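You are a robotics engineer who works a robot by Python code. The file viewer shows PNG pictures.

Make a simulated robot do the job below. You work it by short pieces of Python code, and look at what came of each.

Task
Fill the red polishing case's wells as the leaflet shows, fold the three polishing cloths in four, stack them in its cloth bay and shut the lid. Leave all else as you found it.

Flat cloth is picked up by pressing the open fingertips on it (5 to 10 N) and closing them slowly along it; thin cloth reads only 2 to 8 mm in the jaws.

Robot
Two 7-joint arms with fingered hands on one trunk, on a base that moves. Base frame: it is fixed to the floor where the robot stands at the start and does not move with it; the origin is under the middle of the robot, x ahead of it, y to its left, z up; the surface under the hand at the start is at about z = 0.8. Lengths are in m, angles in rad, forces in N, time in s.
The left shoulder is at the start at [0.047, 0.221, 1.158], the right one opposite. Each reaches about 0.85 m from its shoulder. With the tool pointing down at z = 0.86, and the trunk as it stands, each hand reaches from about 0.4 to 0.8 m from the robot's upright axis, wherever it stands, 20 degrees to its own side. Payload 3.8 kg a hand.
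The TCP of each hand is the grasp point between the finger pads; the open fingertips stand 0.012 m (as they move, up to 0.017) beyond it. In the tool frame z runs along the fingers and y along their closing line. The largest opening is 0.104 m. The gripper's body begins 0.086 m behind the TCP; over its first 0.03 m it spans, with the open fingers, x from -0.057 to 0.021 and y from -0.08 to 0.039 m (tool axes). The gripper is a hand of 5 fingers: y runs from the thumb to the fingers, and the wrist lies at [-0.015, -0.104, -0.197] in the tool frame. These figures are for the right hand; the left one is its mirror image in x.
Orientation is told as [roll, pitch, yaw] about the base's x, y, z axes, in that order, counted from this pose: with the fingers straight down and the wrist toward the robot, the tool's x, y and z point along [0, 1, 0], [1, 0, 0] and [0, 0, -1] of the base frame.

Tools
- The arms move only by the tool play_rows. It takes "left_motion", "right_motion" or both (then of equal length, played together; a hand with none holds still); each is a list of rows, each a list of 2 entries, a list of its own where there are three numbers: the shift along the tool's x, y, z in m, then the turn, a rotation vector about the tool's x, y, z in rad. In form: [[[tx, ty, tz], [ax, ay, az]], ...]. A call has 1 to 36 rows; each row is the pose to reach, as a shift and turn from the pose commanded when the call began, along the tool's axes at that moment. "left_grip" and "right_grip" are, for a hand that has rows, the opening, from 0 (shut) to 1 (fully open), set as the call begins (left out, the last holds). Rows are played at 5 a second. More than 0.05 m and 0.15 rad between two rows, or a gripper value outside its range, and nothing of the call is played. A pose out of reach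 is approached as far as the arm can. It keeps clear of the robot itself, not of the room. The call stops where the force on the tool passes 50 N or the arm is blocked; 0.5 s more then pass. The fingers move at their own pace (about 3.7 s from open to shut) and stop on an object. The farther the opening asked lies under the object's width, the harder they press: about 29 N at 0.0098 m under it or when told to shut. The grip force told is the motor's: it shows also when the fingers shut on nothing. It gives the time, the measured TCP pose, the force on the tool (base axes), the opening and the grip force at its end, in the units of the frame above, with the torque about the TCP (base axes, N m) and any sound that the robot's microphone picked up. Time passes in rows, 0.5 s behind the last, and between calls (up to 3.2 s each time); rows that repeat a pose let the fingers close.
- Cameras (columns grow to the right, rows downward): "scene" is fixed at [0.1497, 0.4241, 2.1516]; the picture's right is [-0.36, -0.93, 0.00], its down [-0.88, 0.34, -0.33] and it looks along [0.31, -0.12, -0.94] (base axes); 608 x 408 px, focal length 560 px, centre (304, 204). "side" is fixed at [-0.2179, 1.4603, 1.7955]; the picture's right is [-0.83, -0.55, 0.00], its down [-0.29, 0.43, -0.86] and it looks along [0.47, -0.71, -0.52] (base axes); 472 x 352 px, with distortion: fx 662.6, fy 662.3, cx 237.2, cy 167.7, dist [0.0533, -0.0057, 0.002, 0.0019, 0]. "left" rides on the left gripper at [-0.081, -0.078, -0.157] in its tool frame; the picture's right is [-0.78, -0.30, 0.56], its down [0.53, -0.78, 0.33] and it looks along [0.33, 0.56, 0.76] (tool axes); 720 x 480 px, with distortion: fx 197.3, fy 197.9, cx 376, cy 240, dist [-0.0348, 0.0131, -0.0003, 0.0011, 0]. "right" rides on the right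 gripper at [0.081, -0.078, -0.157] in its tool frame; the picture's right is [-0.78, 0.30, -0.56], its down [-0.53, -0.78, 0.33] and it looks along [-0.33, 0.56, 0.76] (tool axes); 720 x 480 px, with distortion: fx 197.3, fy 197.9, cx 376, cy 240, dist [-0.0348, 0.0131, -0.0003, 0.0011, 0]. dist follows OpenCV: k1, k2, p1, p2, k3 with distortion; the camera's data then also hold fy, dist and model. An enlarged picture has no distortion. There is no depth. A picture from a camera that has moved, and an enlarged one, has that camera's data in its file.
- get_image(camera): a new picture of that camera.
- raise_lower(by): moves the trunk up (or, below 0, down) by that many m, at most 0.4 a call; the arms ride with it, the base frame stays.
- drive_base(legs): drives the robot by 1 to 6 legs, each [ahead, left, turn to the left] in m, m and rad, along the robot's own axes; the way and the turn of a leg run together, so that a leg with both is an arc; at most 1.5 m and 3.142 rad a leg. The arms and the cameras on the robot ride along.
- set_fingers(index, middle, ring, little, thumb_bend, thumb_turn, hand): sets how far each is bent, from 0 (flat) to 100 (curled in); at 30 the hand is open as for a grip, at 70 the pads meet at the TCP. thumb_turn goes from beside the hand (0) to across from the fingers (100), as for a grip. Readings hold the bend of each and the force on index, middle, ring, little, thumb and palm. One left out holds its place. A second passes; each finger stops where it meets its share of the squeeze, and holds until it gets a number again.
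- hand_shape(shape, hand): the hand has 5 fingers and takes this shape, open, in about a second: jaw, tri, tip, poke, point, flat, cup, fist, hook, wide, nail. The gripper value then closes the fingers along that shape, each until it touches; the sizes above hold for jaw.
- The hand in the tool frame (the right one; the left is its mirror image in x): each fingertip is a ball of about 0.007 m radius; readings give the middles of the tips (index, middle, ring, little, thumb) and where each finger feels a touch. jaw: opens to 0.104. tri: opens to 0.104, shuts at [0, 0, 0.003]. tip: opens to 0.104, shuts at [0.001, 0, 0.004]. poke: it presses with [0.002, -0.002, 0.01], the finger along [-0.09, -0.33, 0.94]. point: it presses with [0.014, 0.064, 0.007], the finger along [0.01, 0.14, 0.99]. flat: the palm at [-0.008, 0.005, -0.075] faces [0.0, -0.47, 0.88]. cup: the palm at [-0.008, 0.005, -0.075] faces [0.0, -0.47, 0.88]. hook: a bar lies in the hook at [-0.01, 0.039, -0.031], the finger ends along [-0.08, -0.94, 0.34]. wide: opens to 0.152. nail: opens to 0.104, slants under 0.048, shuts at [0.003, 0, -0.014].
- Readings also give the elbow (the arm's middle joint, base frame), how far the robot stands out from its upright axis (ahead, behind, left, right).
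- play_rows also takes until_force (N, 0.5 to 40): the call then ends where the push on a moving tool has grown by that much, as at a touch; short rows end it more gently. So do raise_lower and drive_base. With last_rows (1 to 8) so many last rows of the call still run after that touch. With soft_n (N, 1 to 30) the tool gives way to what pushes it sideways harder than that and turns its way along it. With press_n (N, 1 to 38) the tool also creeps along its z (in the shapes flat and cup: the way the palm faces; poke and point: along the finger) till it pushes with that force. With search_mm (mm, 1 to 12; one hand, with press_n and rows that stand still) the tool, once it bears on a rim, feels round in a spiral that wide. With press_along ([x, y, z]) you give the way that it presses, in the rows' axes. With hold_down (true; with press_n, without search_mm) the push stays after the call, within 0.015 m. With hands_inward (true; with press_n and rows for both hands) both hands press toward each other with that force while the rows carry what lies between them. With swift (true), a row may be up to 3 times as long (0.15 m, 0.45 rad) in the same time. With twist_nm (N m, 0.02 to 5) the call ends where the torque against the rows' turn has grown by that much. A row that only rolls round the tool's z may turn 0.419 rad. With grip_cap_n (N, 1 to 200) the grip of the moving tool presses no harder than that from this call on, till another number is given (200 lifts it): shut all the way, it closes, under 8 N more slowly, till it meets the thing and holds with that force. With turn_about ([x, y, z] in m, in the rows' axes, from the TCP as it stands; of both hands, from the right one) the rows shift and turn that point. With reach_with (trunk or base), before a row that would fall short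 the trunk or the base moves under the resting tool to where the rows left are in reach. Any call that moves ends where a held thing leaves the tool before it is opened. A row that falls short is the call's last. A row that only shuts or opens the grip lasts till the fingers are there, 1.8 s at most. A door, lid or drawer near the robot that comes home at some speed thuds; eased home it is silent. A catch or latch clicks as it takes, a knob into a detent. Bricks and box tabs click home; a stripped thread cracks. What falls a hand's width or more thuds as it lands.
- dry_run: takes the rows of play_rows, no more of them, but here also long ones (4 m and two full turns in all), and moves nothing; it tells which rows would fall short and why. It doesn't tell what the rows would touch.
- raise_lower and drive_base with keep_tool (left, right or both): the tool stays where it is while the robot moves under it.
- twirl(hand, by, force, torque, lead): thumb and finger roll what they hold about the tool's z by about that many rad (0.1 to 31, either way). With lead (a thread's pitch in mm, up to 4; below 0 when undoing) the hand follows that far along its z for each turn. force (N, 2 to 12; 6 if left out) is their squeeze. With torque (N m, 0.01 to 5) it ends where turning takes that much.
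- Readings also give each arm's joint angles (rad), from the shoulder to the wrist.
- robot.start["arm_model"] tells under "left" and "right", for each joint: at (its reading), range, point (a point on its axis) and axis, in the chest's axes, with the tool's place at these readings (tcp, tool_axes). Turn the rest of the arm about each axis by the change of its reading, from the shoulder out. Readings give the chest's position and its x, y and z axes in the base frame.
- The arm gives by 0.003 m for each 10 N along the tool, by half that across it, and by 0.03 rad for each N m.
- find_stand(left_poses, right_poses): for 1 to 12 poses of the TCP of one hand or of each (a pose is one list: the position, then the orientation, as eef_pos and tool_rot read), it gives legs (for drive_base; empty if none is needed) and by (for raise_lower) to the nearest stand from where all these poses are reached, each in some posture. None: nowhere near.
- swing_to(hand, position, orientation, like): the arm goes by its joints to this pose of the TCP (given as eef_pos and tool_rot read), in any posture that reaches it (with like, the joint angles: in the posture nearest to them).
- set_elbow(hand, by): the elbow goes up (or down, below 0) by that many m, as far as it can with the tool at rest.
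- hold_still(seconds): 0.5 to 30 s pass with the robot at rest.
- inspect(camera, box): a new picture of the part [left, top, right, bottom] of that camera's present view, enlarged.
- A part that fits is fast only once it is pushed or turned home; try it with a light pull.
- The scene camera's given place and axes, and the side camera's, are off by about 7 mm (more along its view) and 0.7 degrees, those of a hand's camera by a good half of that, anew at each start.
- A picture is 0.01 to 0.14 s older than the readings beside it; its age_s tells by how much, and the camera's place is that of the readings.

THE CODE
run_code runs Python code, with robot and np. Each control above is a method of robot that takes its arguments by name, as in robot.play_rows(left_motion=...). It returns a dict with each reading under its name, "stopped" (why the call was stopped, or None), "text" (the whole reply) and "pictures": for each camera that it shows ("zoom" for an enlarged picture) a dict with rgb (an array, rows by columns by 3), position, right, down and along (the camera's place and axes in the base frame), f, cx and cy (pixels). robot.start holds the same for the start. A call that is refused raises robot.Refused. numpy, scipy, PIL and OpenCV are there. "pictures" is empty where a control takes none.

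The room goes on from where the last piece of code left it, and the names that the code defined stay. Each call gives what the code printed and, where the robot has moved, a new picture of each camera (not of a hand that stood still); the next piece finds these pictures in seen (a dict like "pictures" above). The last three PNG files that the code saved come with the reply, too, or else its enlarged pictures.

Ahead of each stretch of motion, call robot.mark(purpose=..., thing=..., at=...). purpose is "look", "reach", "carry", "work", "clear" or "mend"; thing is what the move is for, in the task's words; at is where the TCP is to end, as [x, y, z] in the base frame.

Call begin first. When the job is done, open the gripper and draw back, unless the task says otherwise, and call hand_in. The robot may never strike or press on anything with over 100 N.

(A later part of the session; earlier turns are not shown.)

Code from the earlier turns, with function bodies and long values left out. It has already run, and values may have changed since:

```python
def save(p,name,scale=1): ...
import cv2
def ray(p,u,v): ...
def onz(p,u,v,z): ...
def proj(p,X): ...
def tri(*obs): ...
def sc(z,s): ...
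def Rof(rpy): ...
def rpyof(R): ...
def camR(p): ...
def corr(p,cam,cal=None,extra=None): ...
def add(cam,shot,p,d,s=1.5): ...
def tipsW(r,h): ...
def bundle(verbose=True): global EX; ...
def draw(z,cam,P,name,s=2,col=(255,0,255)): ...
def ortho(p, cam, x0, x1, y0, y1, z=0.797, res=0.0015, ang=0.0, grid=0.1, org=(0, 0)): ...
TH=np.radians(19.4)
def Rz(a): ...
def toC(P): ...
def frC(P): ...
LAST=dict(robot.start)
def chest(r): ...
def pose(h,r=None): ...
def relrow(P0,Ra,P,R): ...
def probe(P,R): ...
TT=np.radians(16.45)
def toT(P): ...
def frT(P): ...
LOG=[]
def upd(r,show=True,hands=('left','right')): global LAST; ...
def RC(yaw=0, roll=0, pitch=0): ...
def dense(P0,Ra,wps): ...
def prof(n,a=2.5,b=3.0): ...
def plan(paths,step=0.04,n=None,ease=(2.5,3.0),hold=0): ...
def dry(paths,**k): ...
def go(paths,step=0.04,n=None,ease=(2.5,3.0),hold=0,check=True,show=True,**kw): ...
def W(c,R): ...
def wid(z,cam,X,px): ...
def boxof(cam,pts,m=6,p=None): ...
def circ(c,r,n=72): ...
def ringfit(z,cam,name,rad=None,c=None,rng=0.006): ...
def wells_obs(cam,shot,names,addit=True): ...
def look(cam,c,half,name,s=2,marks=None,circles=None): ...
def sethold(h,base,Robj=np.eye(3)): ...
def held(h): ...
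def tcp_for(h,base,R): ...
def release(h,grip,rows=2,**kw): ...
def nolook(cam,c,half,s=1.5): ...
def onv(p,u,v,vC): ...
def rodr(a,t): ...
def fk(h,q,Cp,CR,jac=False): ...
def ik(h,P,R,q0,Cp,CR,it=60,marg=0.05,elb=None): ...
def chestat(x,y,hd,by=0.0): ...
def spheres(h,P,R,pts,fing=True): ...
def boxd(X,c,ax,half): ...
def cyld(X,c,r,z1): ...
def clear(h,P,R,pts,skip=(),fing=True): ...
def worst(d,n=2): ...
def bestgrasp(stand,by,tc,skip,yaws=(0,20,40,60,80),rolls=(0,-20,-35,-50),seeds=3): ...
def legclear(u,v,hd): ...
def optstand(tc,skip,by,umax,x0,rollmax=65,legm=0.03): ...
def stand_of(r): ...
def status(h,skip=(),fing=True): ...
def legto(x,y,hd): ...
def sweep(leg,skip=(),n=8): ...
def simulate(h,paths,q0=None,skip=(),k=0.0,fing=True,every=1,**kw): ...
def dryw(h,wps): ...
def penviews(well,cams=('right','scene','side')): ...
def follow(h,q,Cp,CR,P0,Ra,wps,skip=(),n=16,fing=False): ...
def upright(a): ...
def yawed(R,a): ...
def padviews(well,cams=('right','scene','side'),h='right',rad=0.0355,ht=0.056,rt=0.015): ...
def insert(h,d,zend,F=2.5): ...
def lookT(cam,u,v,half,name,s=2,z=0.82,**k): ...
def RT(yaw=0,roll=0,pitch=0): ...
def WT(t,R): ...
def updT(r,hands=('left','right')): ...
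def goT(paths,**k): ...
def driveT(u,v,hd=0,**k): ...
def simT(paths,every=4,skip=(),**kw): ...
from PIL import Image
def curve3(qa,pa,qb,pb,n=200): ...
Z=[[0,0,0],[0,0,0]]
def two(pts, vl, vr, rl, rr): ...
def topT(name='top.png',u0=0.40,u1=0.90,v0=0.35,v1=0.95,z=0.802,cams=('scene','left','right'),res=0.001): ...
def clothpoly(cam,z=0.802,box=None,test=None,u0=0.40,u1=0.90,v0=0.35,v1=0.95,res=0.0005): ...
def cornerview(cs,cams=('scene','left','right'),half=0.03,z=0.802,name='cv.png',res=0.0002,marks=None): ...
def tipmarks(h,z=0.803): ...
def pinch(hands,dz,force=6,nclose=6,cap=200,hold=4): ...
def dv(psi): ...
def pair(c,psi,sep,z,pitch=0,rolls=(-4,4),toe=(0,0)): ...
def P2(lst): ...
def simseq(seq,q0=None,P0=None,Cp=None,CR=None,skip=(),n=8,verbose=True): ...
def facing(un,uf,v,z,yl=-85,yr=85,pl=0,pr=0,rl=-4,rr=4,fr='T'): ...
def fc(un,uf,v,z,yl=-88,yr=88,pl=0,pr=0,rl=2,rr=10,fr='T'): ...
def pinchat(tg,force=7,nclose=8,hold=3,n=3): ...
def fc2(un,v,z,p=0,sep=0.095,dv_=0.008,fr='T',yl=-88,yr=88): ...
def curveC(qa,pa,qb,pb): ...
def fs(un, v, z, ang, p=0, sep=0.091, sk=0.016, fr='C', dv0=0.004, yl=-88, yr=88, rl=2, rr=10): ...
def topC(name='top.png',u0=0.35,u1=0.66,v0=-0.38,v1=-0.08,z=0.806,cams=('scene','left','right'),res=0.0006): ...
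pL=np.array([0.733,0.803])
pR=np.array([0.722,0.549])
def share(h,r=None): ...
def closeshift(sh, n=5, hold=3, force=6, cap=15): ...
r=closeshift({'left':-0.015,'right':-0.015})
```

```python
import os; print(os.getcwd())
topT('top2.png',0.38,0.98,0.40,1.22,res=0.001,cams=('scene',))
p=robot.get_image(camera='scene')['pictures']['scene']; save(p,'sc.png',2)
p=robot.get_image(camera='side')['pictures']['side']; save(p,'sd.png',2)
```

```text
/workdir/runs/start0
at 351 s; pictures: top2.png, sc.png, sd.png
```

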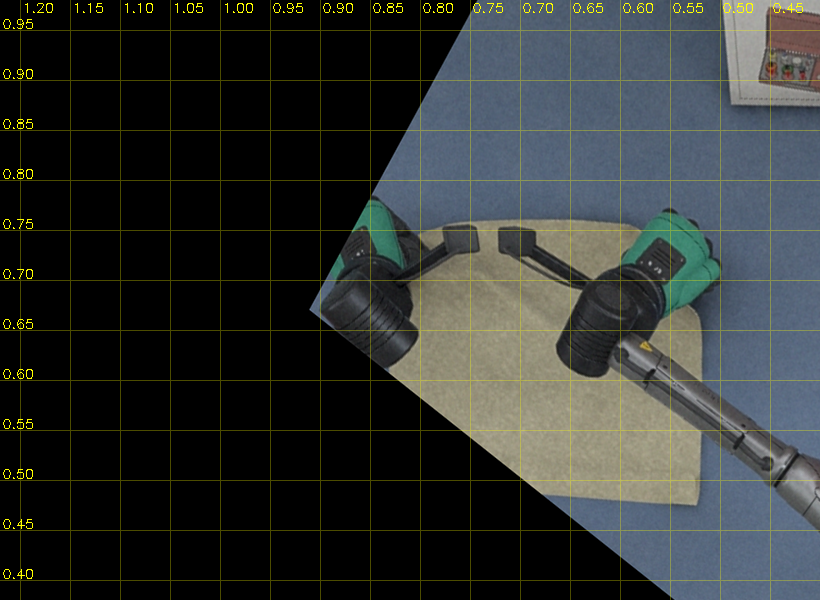

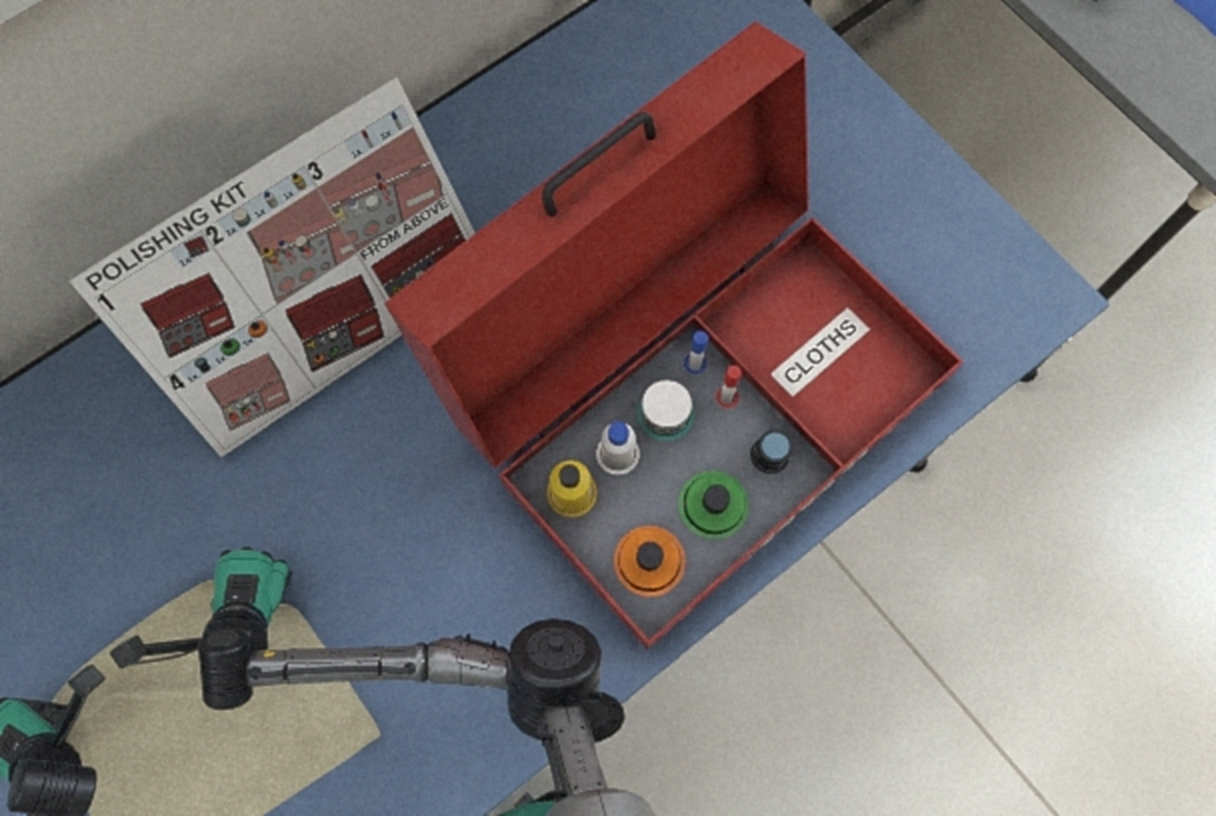

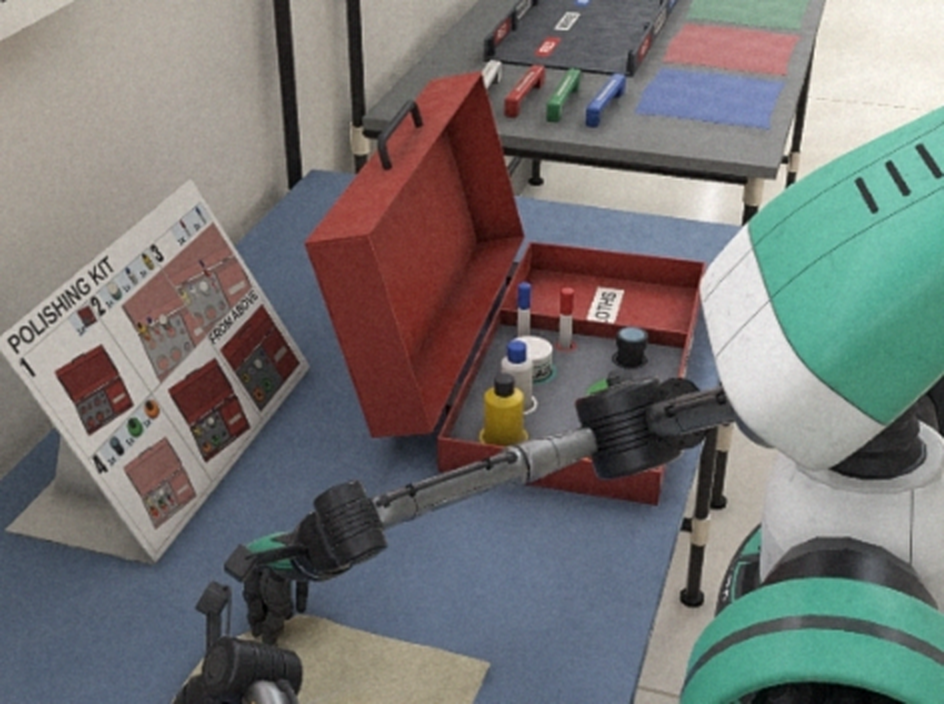

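```python
for r in LOG[-14:]:
    if 'left_eef_pos' in r:
        print(r.get('t'),'L',toT(r['left_eef_pos']),np.round(np.degrees(np.array(r['left_tool_rot'])-[0,0,TT]),0),r['left_gripper_width'],'R',toT(r['right_eef_pos']),np.round(np.degrees(np.array(r['right_tool_rot'])-[0,0,TT]),0),r['right_gripper_width'])
topT('top.png',0.42,0.82,0.46,0.90,res=0.0008,cams=('left','right'))
```

```text
319.2 L [0.6968 0.7269 0.8414] [-10.  -0.  22.] 0.0279 R [0.6508 0.5259 0.8157] [12. -1. -6.] 0.0
321.0 L [0.697  0.7278 0.8168] [-8.  1. 22.] 0.0256 R [0.6506 0.5259 0.8158] [12. -1. -6.] 0.0
323.9 L [0.6979 0.7276 0.8178] [-8.  1. 22.] 0.0 R [0.6506 0.526  0.8158] [12. -1. -6.] 0.0
328.6 L [0.8221 0.7855 1.1216] [-20. -28.  10.] 0.0 R [0.8214 0.5443 1.122 ] [ 14. -29.  -6.] 0.0
328.6 L [0.8221 0.7855 1.1216] [-20. -28.  10.] 0.0 R [0.8214 0.5443 1.122 ] [ 14. -29.  -6.] 0.0
335.6 L [0.505  0.7829 0.8316] [-14.   2.  -0.] 0.0 R [0.5062 0.547  0.8308] [12.  2. -0.] 0.0
335.6 L [0.505  0.7829 0.8316] [-14.   2.  -0.] 0.0 R [0.5062 0.547  0.8308] [12.  2. -0.] 0.0
336.9 L [0.5052 0.7829 0.8314] [-14.   2.  -0.] 0.0319 R [0.5064 0.5471 0.8305] [12.  2. -0.] 0.0327
340.1 L [0.733  0.8022 0.8296] [-10.  -1.  33.] 0.0319 R [0.7219 0.5495 0.83  ] [ 10.  -1. -37.] 0.0327
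340.1 L [0.733  0.8022 0.8296] [-10.  -1.  33.] 0.0319 R [0.7219 0.5495 0.83  ] [ 10.  -1. -37.] 0.0327
341.8 L [0.7313 0.8013 0.8152] [-10.  -1.  33.] 0.0304 R [0.723  0.5486 0.8159] [ 10.  -2. -38.] 0.0289
344.9 L [0.7317 0.8016 0.8148] [-10.  -1.  33.] 0.0 R [0.7224 0.5495 0.8167] [ 10.  -1. -37.] 0.0
348.7 L [0.731  0.8012 0.8151] [-10.  -1.  33.] 0.0342 R [0.7219 0.5484 0.8161] [ 10.  -1. -37.] 0.0338
350.8 L [0.7187 0.7938 0.8148] [-10.  -1.  33.] 0.0 R [0.7104 0.558  0.8157] [ 10.  -1. -37.] 0.0
at 351 s; pictures: top.png
```

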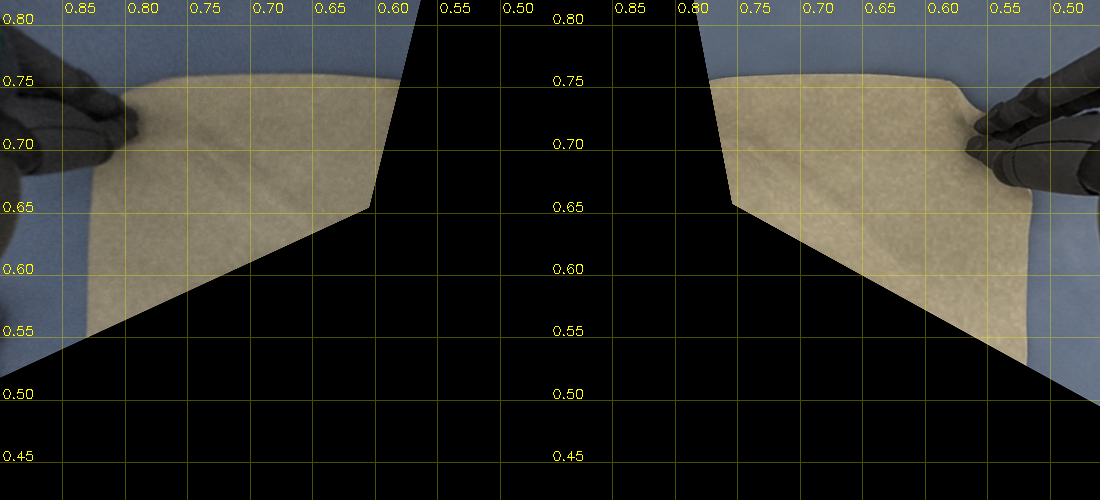

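```python
def openshift(sh,grip,n=4,hold=1,force=4):
    kw={}
    for h,s in sh.items():
        s3=np.array([0,s,0.]) if np.isscalar(s) else np.array(s,float)
        rows=[[(s3*(i+1)/n).tolist(),[0,0,0]] for i in range(n)]; kw[h+'_motion']=rows+[rows[-1]]*hold; kw[h+'_grip']=grip[h] if isinstance(grip,dict) else grip
    return updT(robot.play_rows(**kw,press_n=force),tuple(sh))
robot.mark(purpose='mend',thing='beige polishing cloth, far corners',at=frT([0.729,0.809,0.815]).tolist())
openshift({'left':0.014,'right':0.014},0.30)
L1=WT([0.729,0.809,0.828],RT(-2,-4,0)); R1=WT([0.720,0.542,0.828],RT(-2,4,0))
La=WT([0.7305,0.803,0.828],RT(25,-9,-1)); Ra_=WT([0.7215,0.547,0.828],RT(-29,9,-1))
simT({'left':[La,L1],'right':[Ra_,R1]})
goT({'left':[La,L1],'right':[Ra_,R1]})
cornerview([(0.735,0.81),(0.725,0.54)],half=0.05,res=0.00025)
```

```text
t=352.6 stopped=None
 left T[0.7312 0.8015 0.8144] rot[-10.   -1.4  33.3] F[0.6 0.9 4.7] w=0.0283 ff=0.0 [0.1, 0.0, 4.0, 0.0, 0.0, 0.0] elb[0.37 1.   1.  ] q[ 1.01  0.55 -1.08  1.54  0.35 -1.37  1.5 ]
 right T[0.7219 0.549  0.8145] rot[  9.9  -1.3 -37.4] F[ 0.5 -0.3  3.1] w=0.0291 ff=0.0 [0.0, 0.0, 0.1, 0.1, 0.0, 0.1] elb[0.39 0.33 0.99] q[ 0.99  0.44 -1.06  1.53  0.26 -1.51  1.61]
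  * left_touch: [None, None, [0.0308, 0.0203, 0.0076], None, None]
sim rows 8 err 0.000 room (0.063, 'left', 0, 'table', 'hand') hands (0.013, 0, 'cam', 'cam') {'left': array([ 1.09,  0.69, -1.11,  1.55,  0.71, -1.07,  0.82]), 'right': array([ 1.05,  0.61, -1.09,  1.6 ,  0.57, -1.2 ,  0.98])}
t=354.8 stopped=None
 left T[0.7292 0.8088 0.826 ] rot[-4.3  0.2 -2. ] F[-0.3  0.2  0. ] w=0.0306 ff=0.1 [0.0, 0.1, 0.0, 0.1, 0.0, 0.0] elb[0.36 1.04 1.02] q[ 1.07  0.69 -1.09  1.55  0.71 -1.08  0.8 ]
 right T[0.7204 0.5424 0.8258] rot[ 4.3  0.3 -1.8] F[0. 0. 0.] w=0.0310 ff=0.2 [0.1, 0.0, 0.1, 0.0, 0.0, 0.1] elb[0.38 0.29 1.01] q[ 1.04  0.61 -1.08  1.59  0.58 -1.2   0.98]
at 355 s; pictures: scene, right, left, side, cv.png
```

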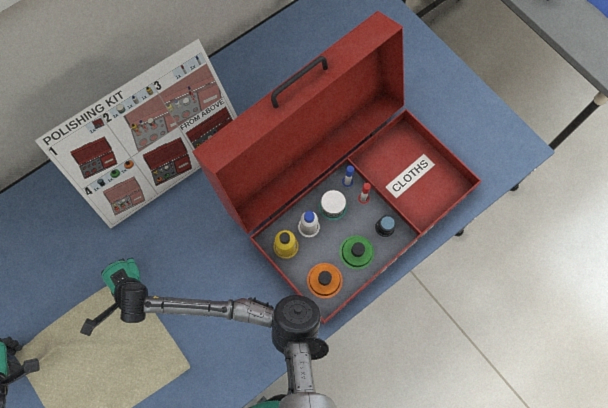

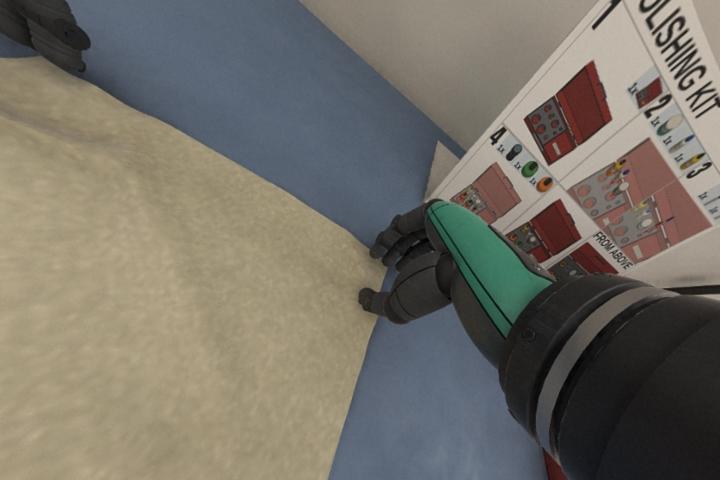

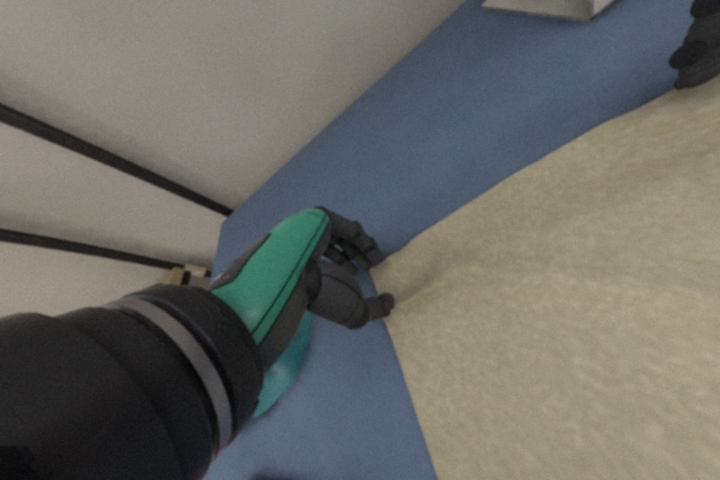

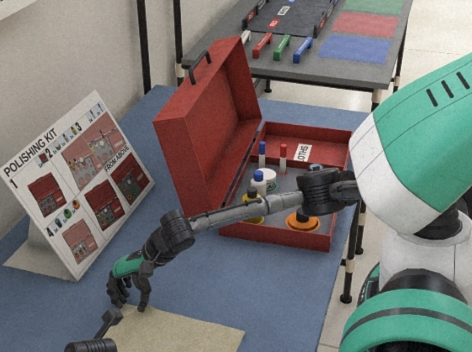

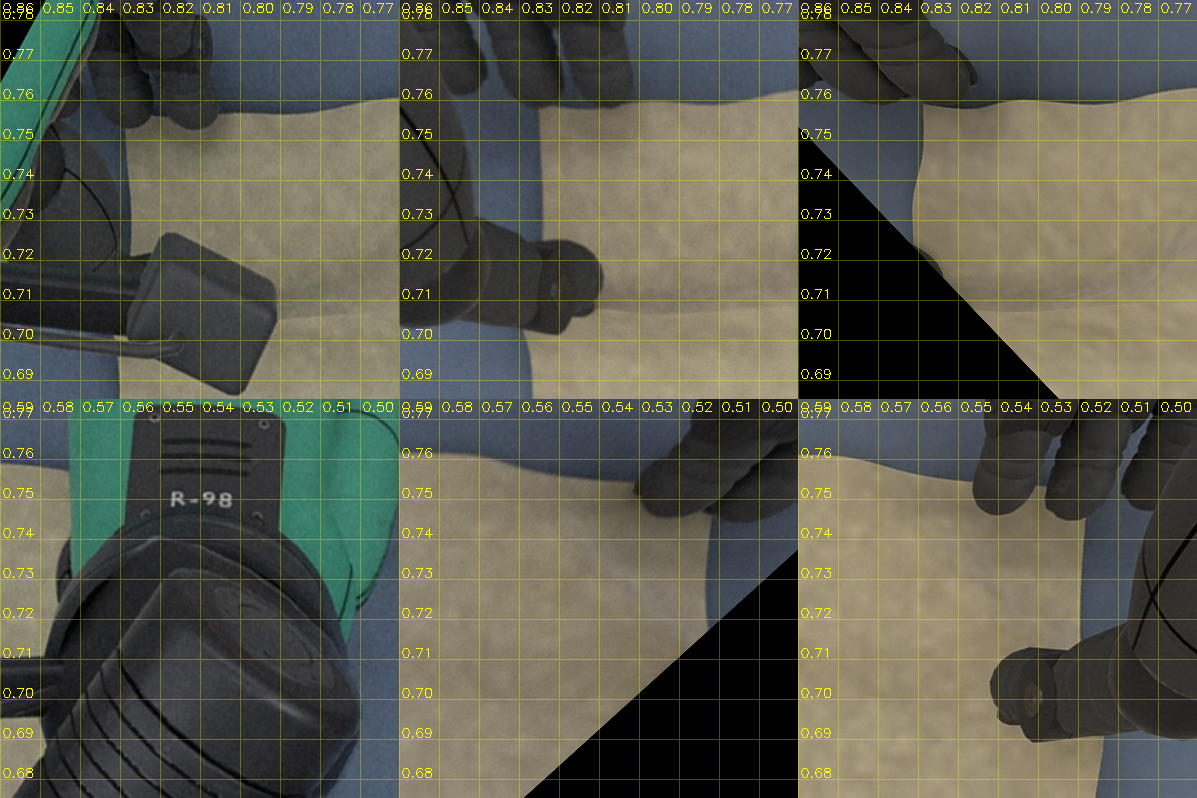

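```python
robot.mark(purpose='reach',thing='beige polishing cloth, far corners',at=frT([0.727,0.806,0.815]).tolist())
pinchat({'left':WT([0.7265,0.8055,0.8145],RT(-2,-4,0)),'right':WT([0.7205,0.542,0.8145],RT(-2,4,0))},force=6.5,nclose=7)
lookT('left',0.728,0.80,0.05,'l.png',s=1,z=0.81)
lookT('right',0.72,0.55,0.05,'r.png',s=1,z=0.81)
```

```text
t=356.4 stopped=None
 left T[0.7263 0.8052 0.8146] rot[-3.7 -0.3 -2. ] F[0.8 0.7 6.4] w=0.0329 ff=0.0 [0.1, 0.0, 0.1, 0.0, 0.0, 0.0] elb[0.36 1.04 1.02] q[ 1.05  0.68 -1.1   1.55  0.66 -1.06  0.83]
 right T[0.7204 0.5425 0.8141] rot[ 4.  -0.4 -1.8] F[ 0.2 -0.2  7.5] w=0.0321 ff=0.0 [0.0, 0.1, 0.0, 0.0, 0.0, 0.0] elb[0.38 0.29 1.01] q[ 1.02  0.6  -1.09  1.58  0.54 -1.17  0.99]
  * left_mean force: [0.09, 1.08, 8.41]
  * right_mean force: [0.48, -0.13, 8.67]
t=359.6 stopped=None
 left T[0.7259 0.8045 0.8146] rot[-3.8 -0.1 -2. ] F[-1.7  0.3  6.7] w=0.0000 ff=29.3 [0.1, 0.0, 0.1, 0.0, 0.0, 0.1] elb[0.36 1.04 1.02] q[ 1.05  0.67 -1.1   1.54  0.67 -1.06  0.82]
 right T[0.7201 0.5425 0.8156] rot[ 4.1 -0.3 -2. ] F[-0.2 -0.5  6.5] w=0.0000 ff=28.8 [0.0, 0.0, 0.1, 0.1, 0.0, 0.0] elb[0.38 0.29 1.01] q[ 1.02  0.6  -1.09  1.58  0.55 -1.17  0.98]
  * left_mean force: [-1.51, -0.28, 6.0]
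  * right_mean force: [-0.13, -0.52, 6.64]
left [[-0.0061, 0.0026, 0.0039], [0.01, 0.0008, 0.004], [0.0269, -0.0005, 0.0012], [0.0434, 0.0019, -0.0115], [-0.0007, -0.0085, 0.0027]]
right [[0.0076, 0.0014, 0.0046], [-0.0069, 0.0026, 0.0044], [-0.0264, -0.0008, 0.0], [-0.0424, 0.0014, -0.013], [0.0006, -0.0082, 0.0029]]
at 360 s; pictures: scene, right, left, side, l.png, r.png
```

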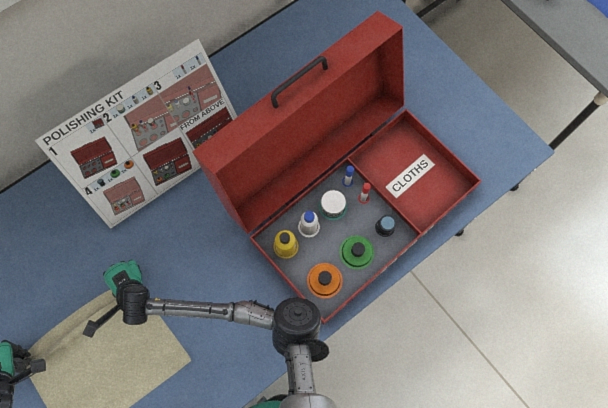

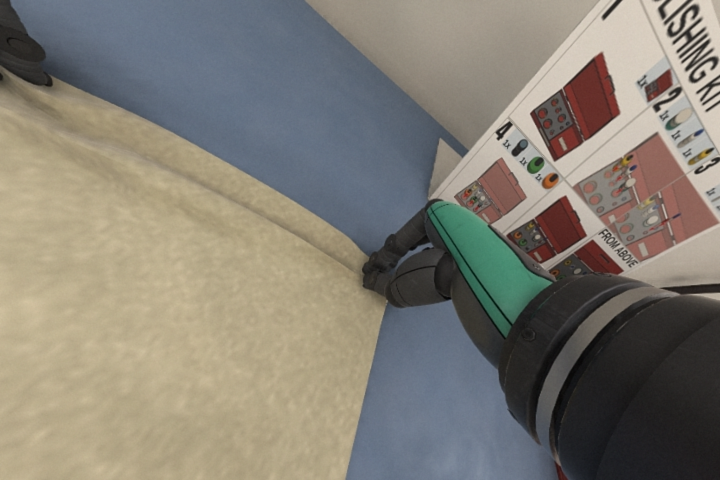

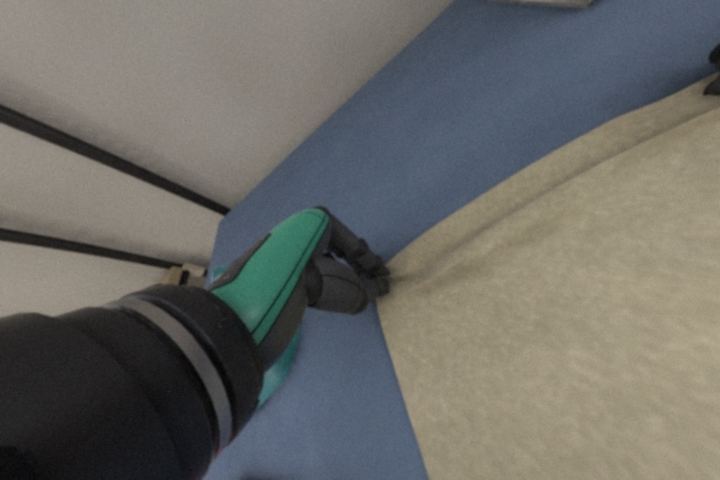

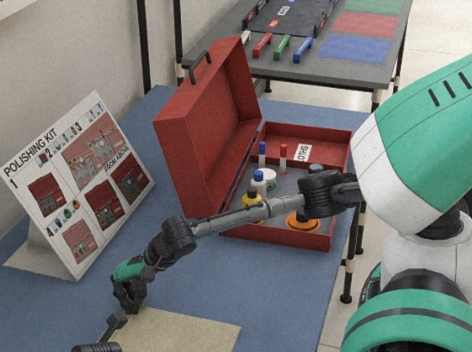

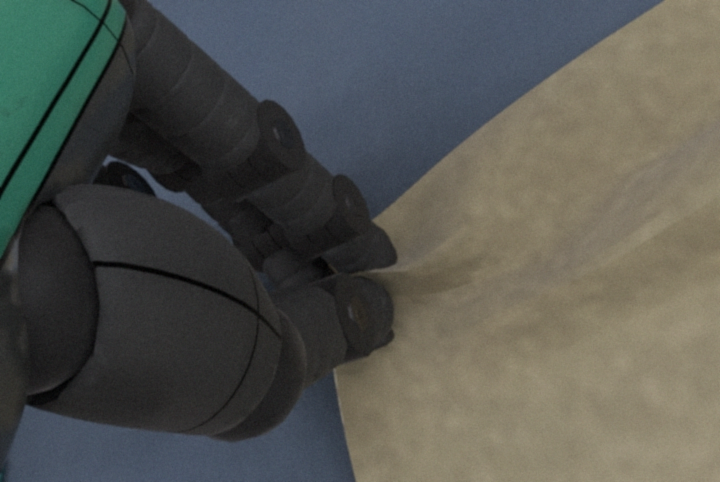

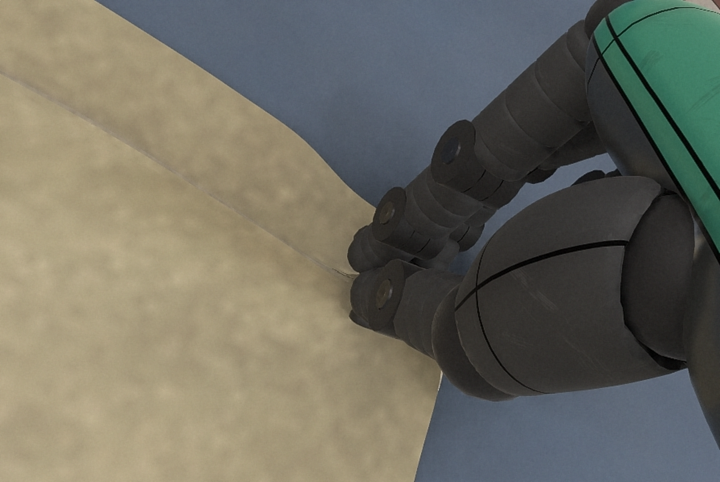

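```python
robot.mark(purpose='work',thing='beige polishing cloth, first fold',at=frT([0.83,0.80,1.105]).tolist())
SEP=0.262
goT(P2([pair((0.723,0.6735),-1.5,SEP,0.84,0),pair((0.725,0.673),-1,SEP,0.89,-4)]),grip_cap_n=15)
lookT('left',0.728,0.78,0.08,'l.png',s=1,z=0.87)
lookT('right',0.72,0.57,0.08,'r.png',s=1,z=0.87)
```

```text
t=360.9 stopped=None
 left T[0.7279 0.8054 0.886 ] rot[-4.1 -3.7 -0.6] F[-0.2  0.1 -0.1] w=0.0000 ff=15.7 [0.0, 0.1, 0.1, 0.1, 0.0, 0.0] elb[0.36 1.05 1.04] q[ 1.1   0.72 -1.03  1.68  0.68 -1.18  0.86]
 right T[0.723  0.5415 0.8862] rot[ 3.6 -3.6 -1.4] F[-0.  -0.1 -0.1] w=0.0000 ff=15.2 [0.1, 0.1, 0.0, 0.1, 0.0, 0.1] elb[0.38 0.28 1.03] q[ 1.09  0.63 -1.03  1.7   0.57 -1.29  0.97]
at 361 s; pictures: scene, right, left, side, l.png, r.png
```

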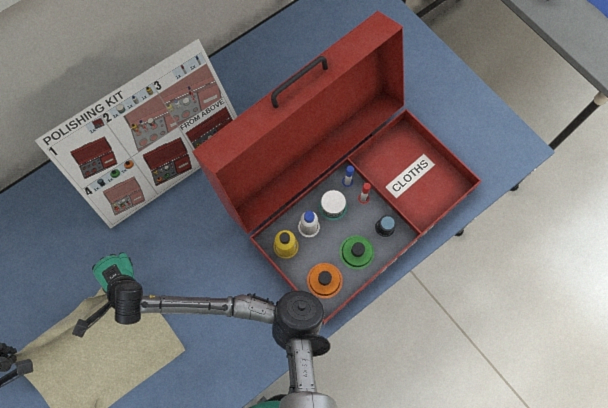

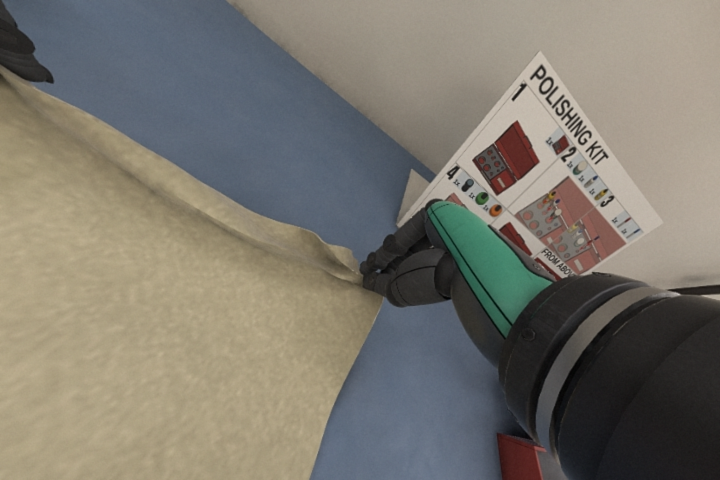

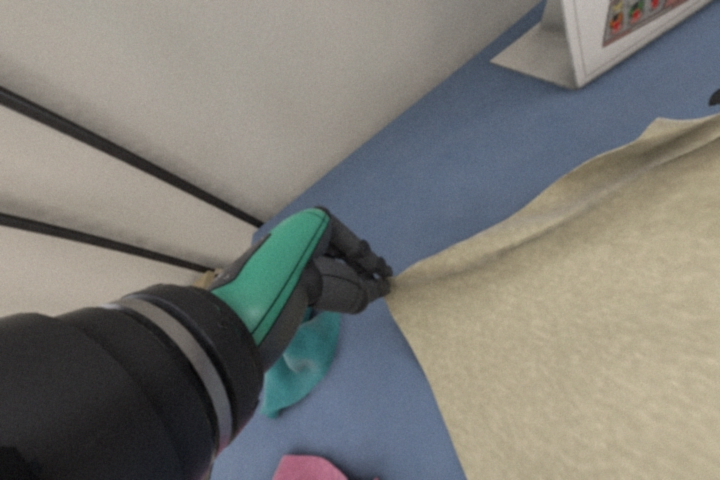

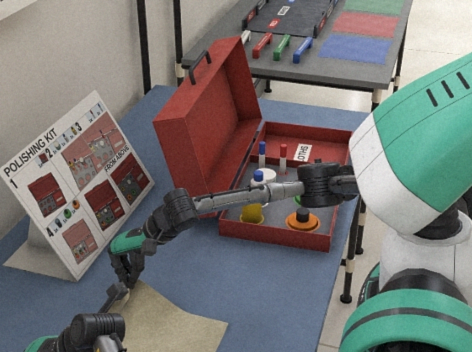

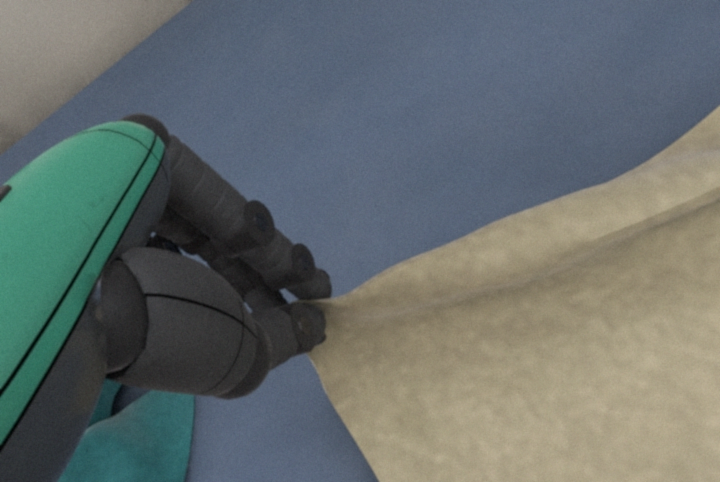

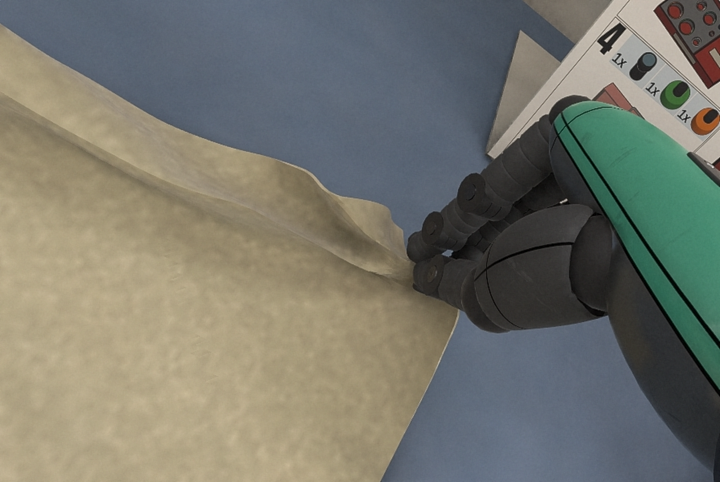

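```python
path=[pair((0.745,0.672),0,SEP,0.98,-13),pair((0.79,0.671),0,SEP,1.07,-23),pair((0.83,0.67),0,SEP,1.105,-30)]
goT(P2(path),hold=3)
lookT('left',0.83,0.67,0.2,'l.png',s=1,z=0.96)
lookT('right',0.83,0.67,0.2,'r.png',s=1,z=0.96)
lookT('side',0.83,0.67,0.2,'s.png',s=2,z=0.96)
```

```text
t=365.2 stopped=None
 left T[0.83   0.8002 1.1048] rot[ -4.9 -29.8   2.3] F[-0.3 -0.   0. ] w=0.0000 ff=15.4 [0.0, 0.1, 0.0, 0.0, 0.1, 0.0] elb[0.41 1.02 1.1 ] q[ 1.39  0.6  -0.95  1.54  0.49 -1.1   0.86]
 right T[0.83   0.5382 1.1045] rot[  5.1 -30.   -2.2] F[-0.3  0.1  0.3] w=0.0000 ff=15.1 [0.1, 0.0, 0.0, 0.0, 0.0, 0.0] elb[0.42 0.3  1.09] q[ 1.38  0.54 -0.94  1.55  0.43 -1.16  0.9 ]
  * left_mean force: [-0.27, -0.13, 0.16]
  * right_mean force: [-0.22, 0.05, 0.25]
at 366 s; pictures: scene, right, left, side, l.png, r.png, s.png
```

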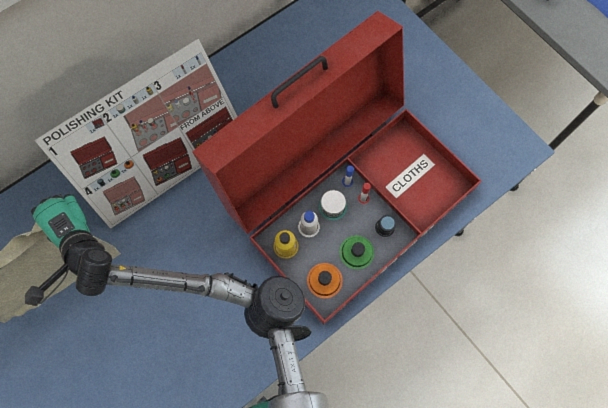

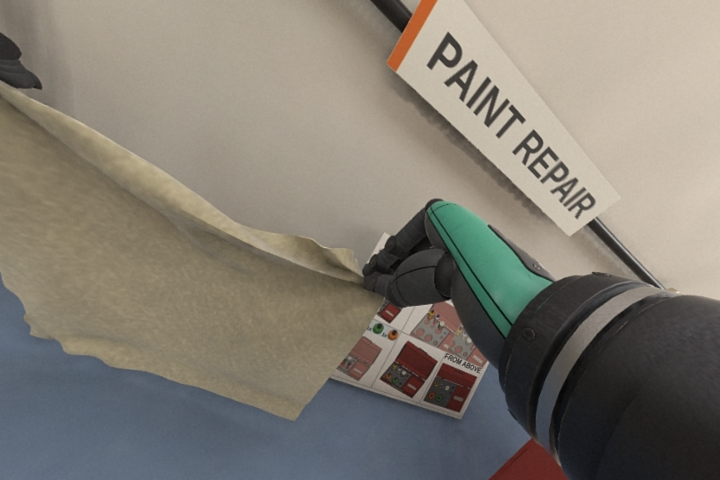

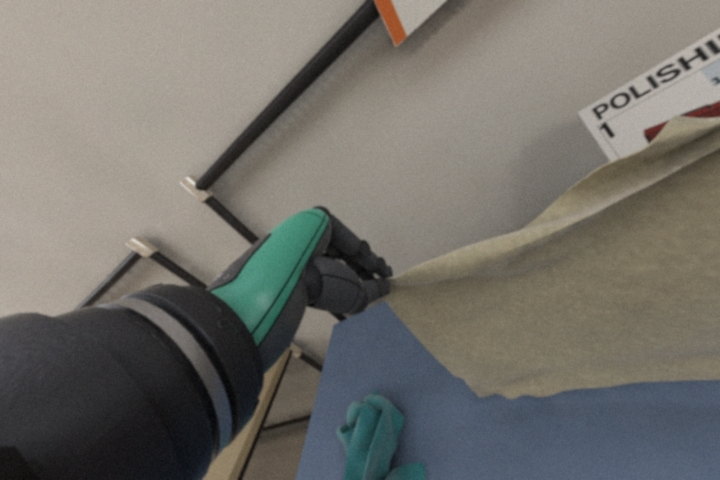

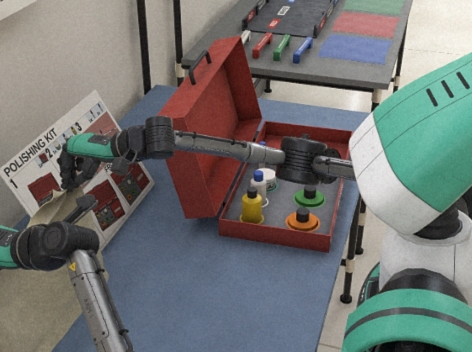

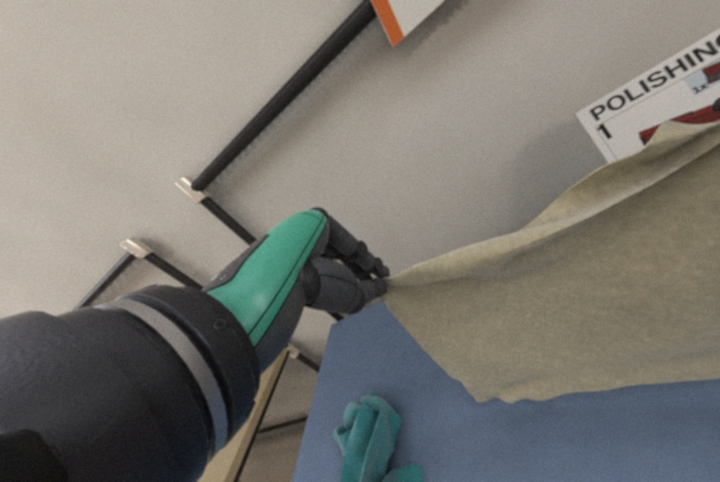

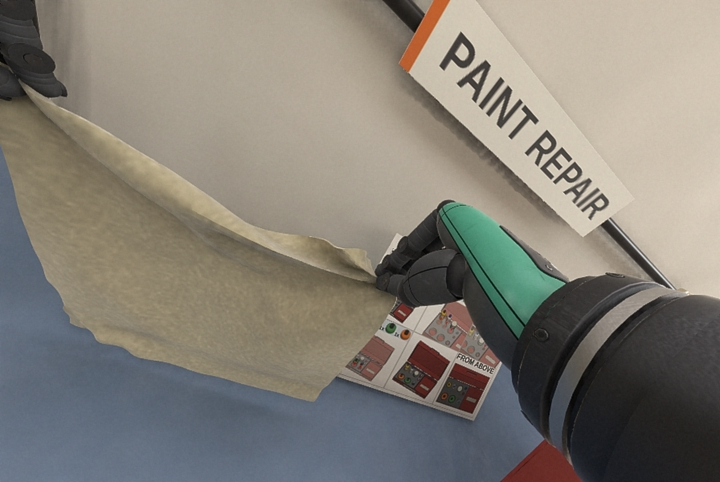

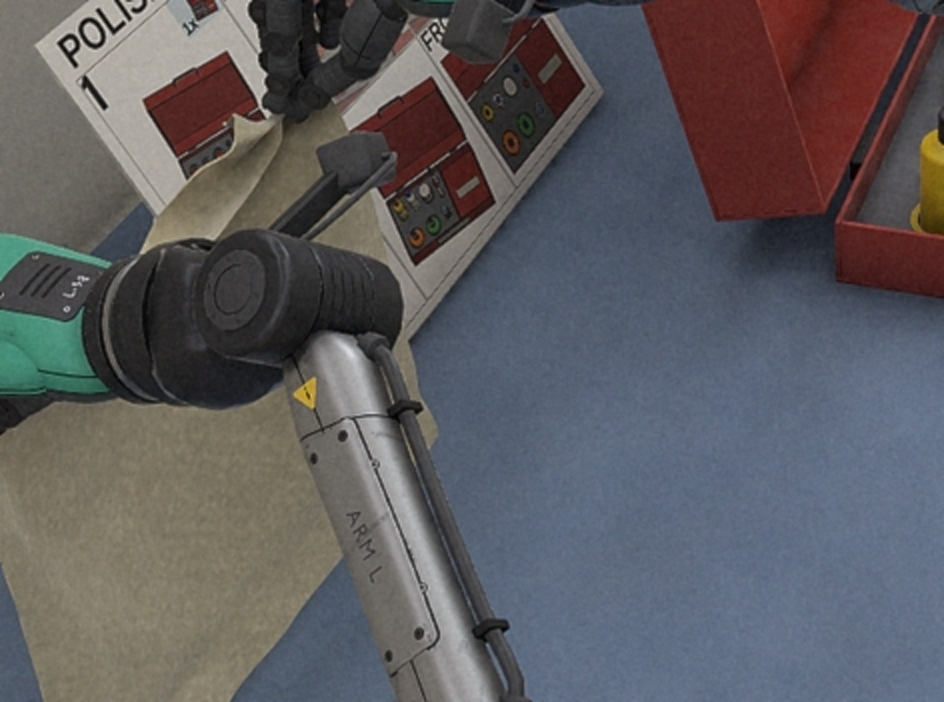

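```python
def vortho(cam,u,v0,v1,z0,z1,res=0.0007,fr='T'):
    f=frT if fr=='T' else frC
    pts=np.array([f([u,v,z]) for v in np.linspace(v0,v1,4) for z in np.linspace(z0,z1,4)])
    try: p=robot.inspect(camera=cam,box=boxof(cam,pts,0))['pictures']['zoom']
    except Exception as e: p=robot.get_image(camera=cam)['pictures'][cam]
    q=corr(p,cam); zs=np.arange(z1,z0,-res); vs=np.arange(v1,v0,-res); Zg,Vg=np.meshgrid(zs,vs,indexing='ij')
    P=np.stack([np.full_like(Zg,u),Vg,Zg],-1).reshape(-1,3)@Rz(TT if fr=='T' else TH).T
    uv=proj(q,P); D=P-q['position']; uv[(D@q['along'])/np.linalg.norm(D,axis=1)<0.3]=-100
    uv=uv.reshape(len(zs),len(vs),2).astype(np.float32); im=cv2.remap(p['rgb'],uv[...,0],uv[...,1],cv2.INTER_CUBIC); ov=im.copy()
    for g in np.arange(np.ceil(z0/.05)*.05,z1,.05):
        r_=int((z1-g)/res); cv2.line(ov,(0,r_),(len(vs),r_),(255,255,0),1); cv2.putText(im,'%.2f'%g,(2,r_-2),0,.45,(255,255,0),1)
    for g in np.arange(np.ceil(v0/.05)*.05,v1,.05):
        c_=int((v1-g)/res); cv2.line(ov,(c_,0),(c_,len(zs)),(255,255,0),1); cv2.putText(im,'%.2f'%g,(c_+2,12),0,.45,(255,255,0),1)
    return cv2.addWeighted(im,.75,ov,.25,0)
Image.fromarray(np.concatenate([vortho(c,0.83,0.47,0.87,0.78,1.15,0.0008) for c in ('left','right','side')],1)).save('v.png')
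qa=corr(lookT('left',0.83,0.78,0.09,'l.png',s=1,z=0.85),'left'); qb=corr(lookT('right',0.83,0.78,0.09,'r.png',s=1,z=0.85),'right')
```

```text
at 368 s; pictures: v.png, l.png, r.png
```

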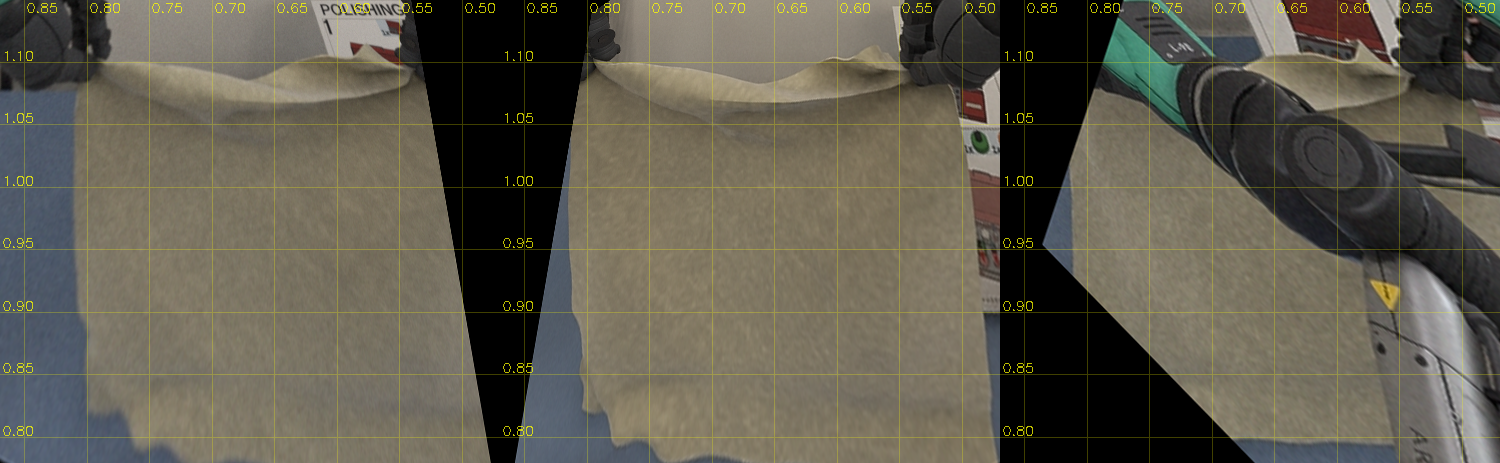

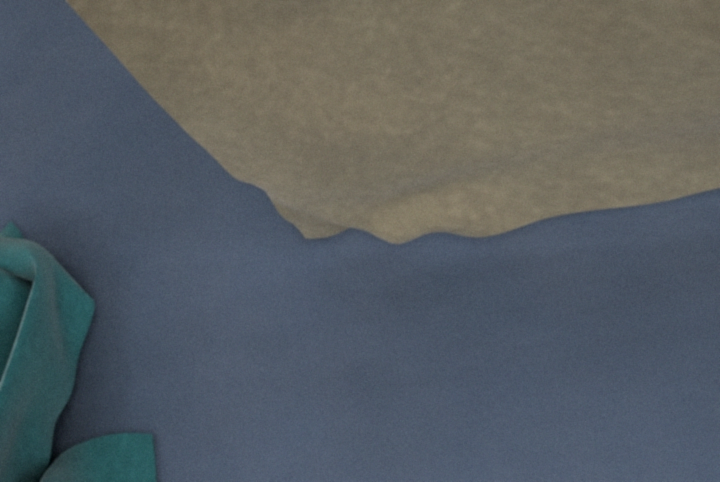

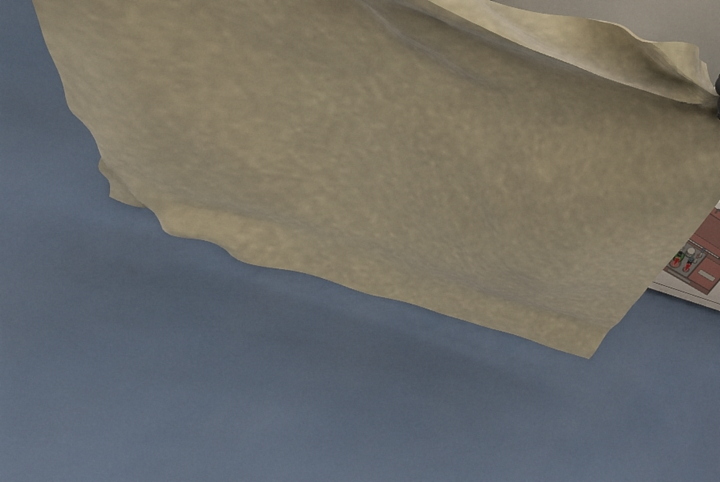

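```python
for a,b in [((305,238),(110,196)),((398,244),(166,232)),((480,238),(240,260))]:
    X,e=tri((qa,*a),(qb,*b)); print(np.round(toT(X),4),np.round(e,4))
qa2=corr(lookT('left',0.82,0.58,0.1,'l.png',s=1,z=0.83),'left'); qs=corr(lookT('side',0.82,0.56,0.1,'s.png',s=1,z=0.84),'side'); qc=corr(lookT('scene',0.82,0.6,0.1,'c.png',s=1,z=0.84),'scene')
```

```text
[0.8241 0.7969 0.838 ] [0.0003 0.0003]
[0.8071 0.7537 0.857 ] [0.0006 0.0006]
[0.8079 0.7208 0.8424] [0.0007 0.0007]
at 368 s; pictures: l.png, s.png, c.png
```

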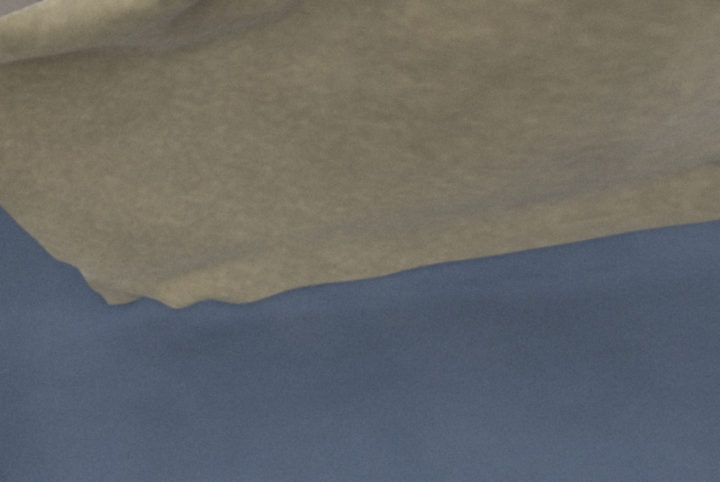

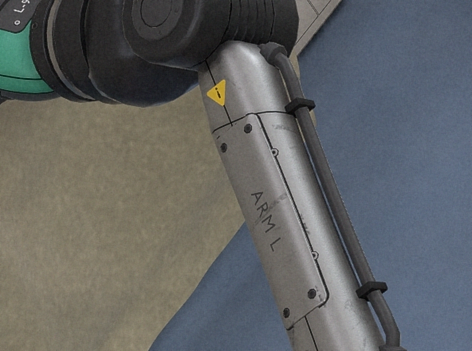

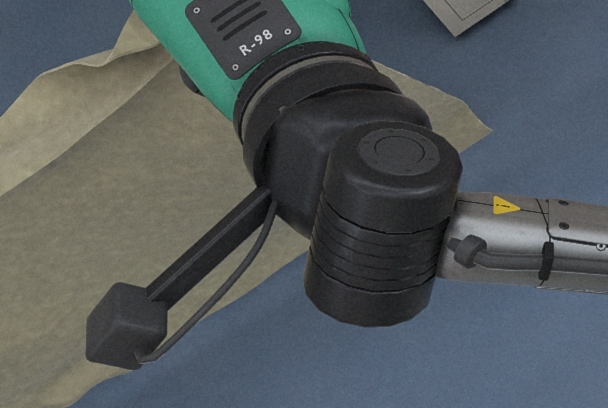

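```python
X,e=tri((qc,492,130),(qb,591,358)); print(np.round(toT(X),4),np.round(e,4))
F1=[(0.81,1.076,-28),(0.74,1.052,-22),(0.645,1.035,-13),(0.58,0.99,-6),(0.557,0.925,-2)]
path=[pair((u,0.67),0,SEP+0.002,z,p) for u,z,p in F1]
simT(P2(path),step=0.025)
goT(P2(path),step=0.025)
topT('top.png',0.48,0.80,0.46,0.88,res=0.0008)
```

```text
[0.7971 0.4971 0.8485] [0.0016 0.0016]
sim rows 17 err 0.000 room (0.13, 'right', 16, 'case', 'elbow') hands (0.056, 0, 'cam', 'cam') {'left': array([ 0.97,  1.06, -0.97,  2.37,  0.7 , -1.43,  1.17]), 'right': array([ 0.96,  0.92, -0.97,  2.36,  0.62, -1.55,  1.21])}
t=372.4 stopped=None
 left T[0.557  0.8033 0.9249] rot[-3.8 -2.3  0.3] F[-0.2 -0.1  0.1] w=0.0000 ff=15.7 [0.1, 0.0, 0.0, 0.0, 0.0, 0.1] elb[0.29 1.12 1.06] q[ 0.96  1.06 -0.96  2.37  0.69 -1.43  1.17]
 right T[0.5572 0.5386 0.9257] rot[ 3.9 -1.8 -0.2] F[0.1 0.1 0.2] w=0.0000 ff=14.9 [0.0, 0.0, 0.0, 0.1, 0.1, 0.1] elb[0.33 0.21 1.04] q[ 0.96  0.92 -0.97  2.35  0.62 -1.56  1.22]
at 372 s; pictures: scene, right, left, side, top.png
```

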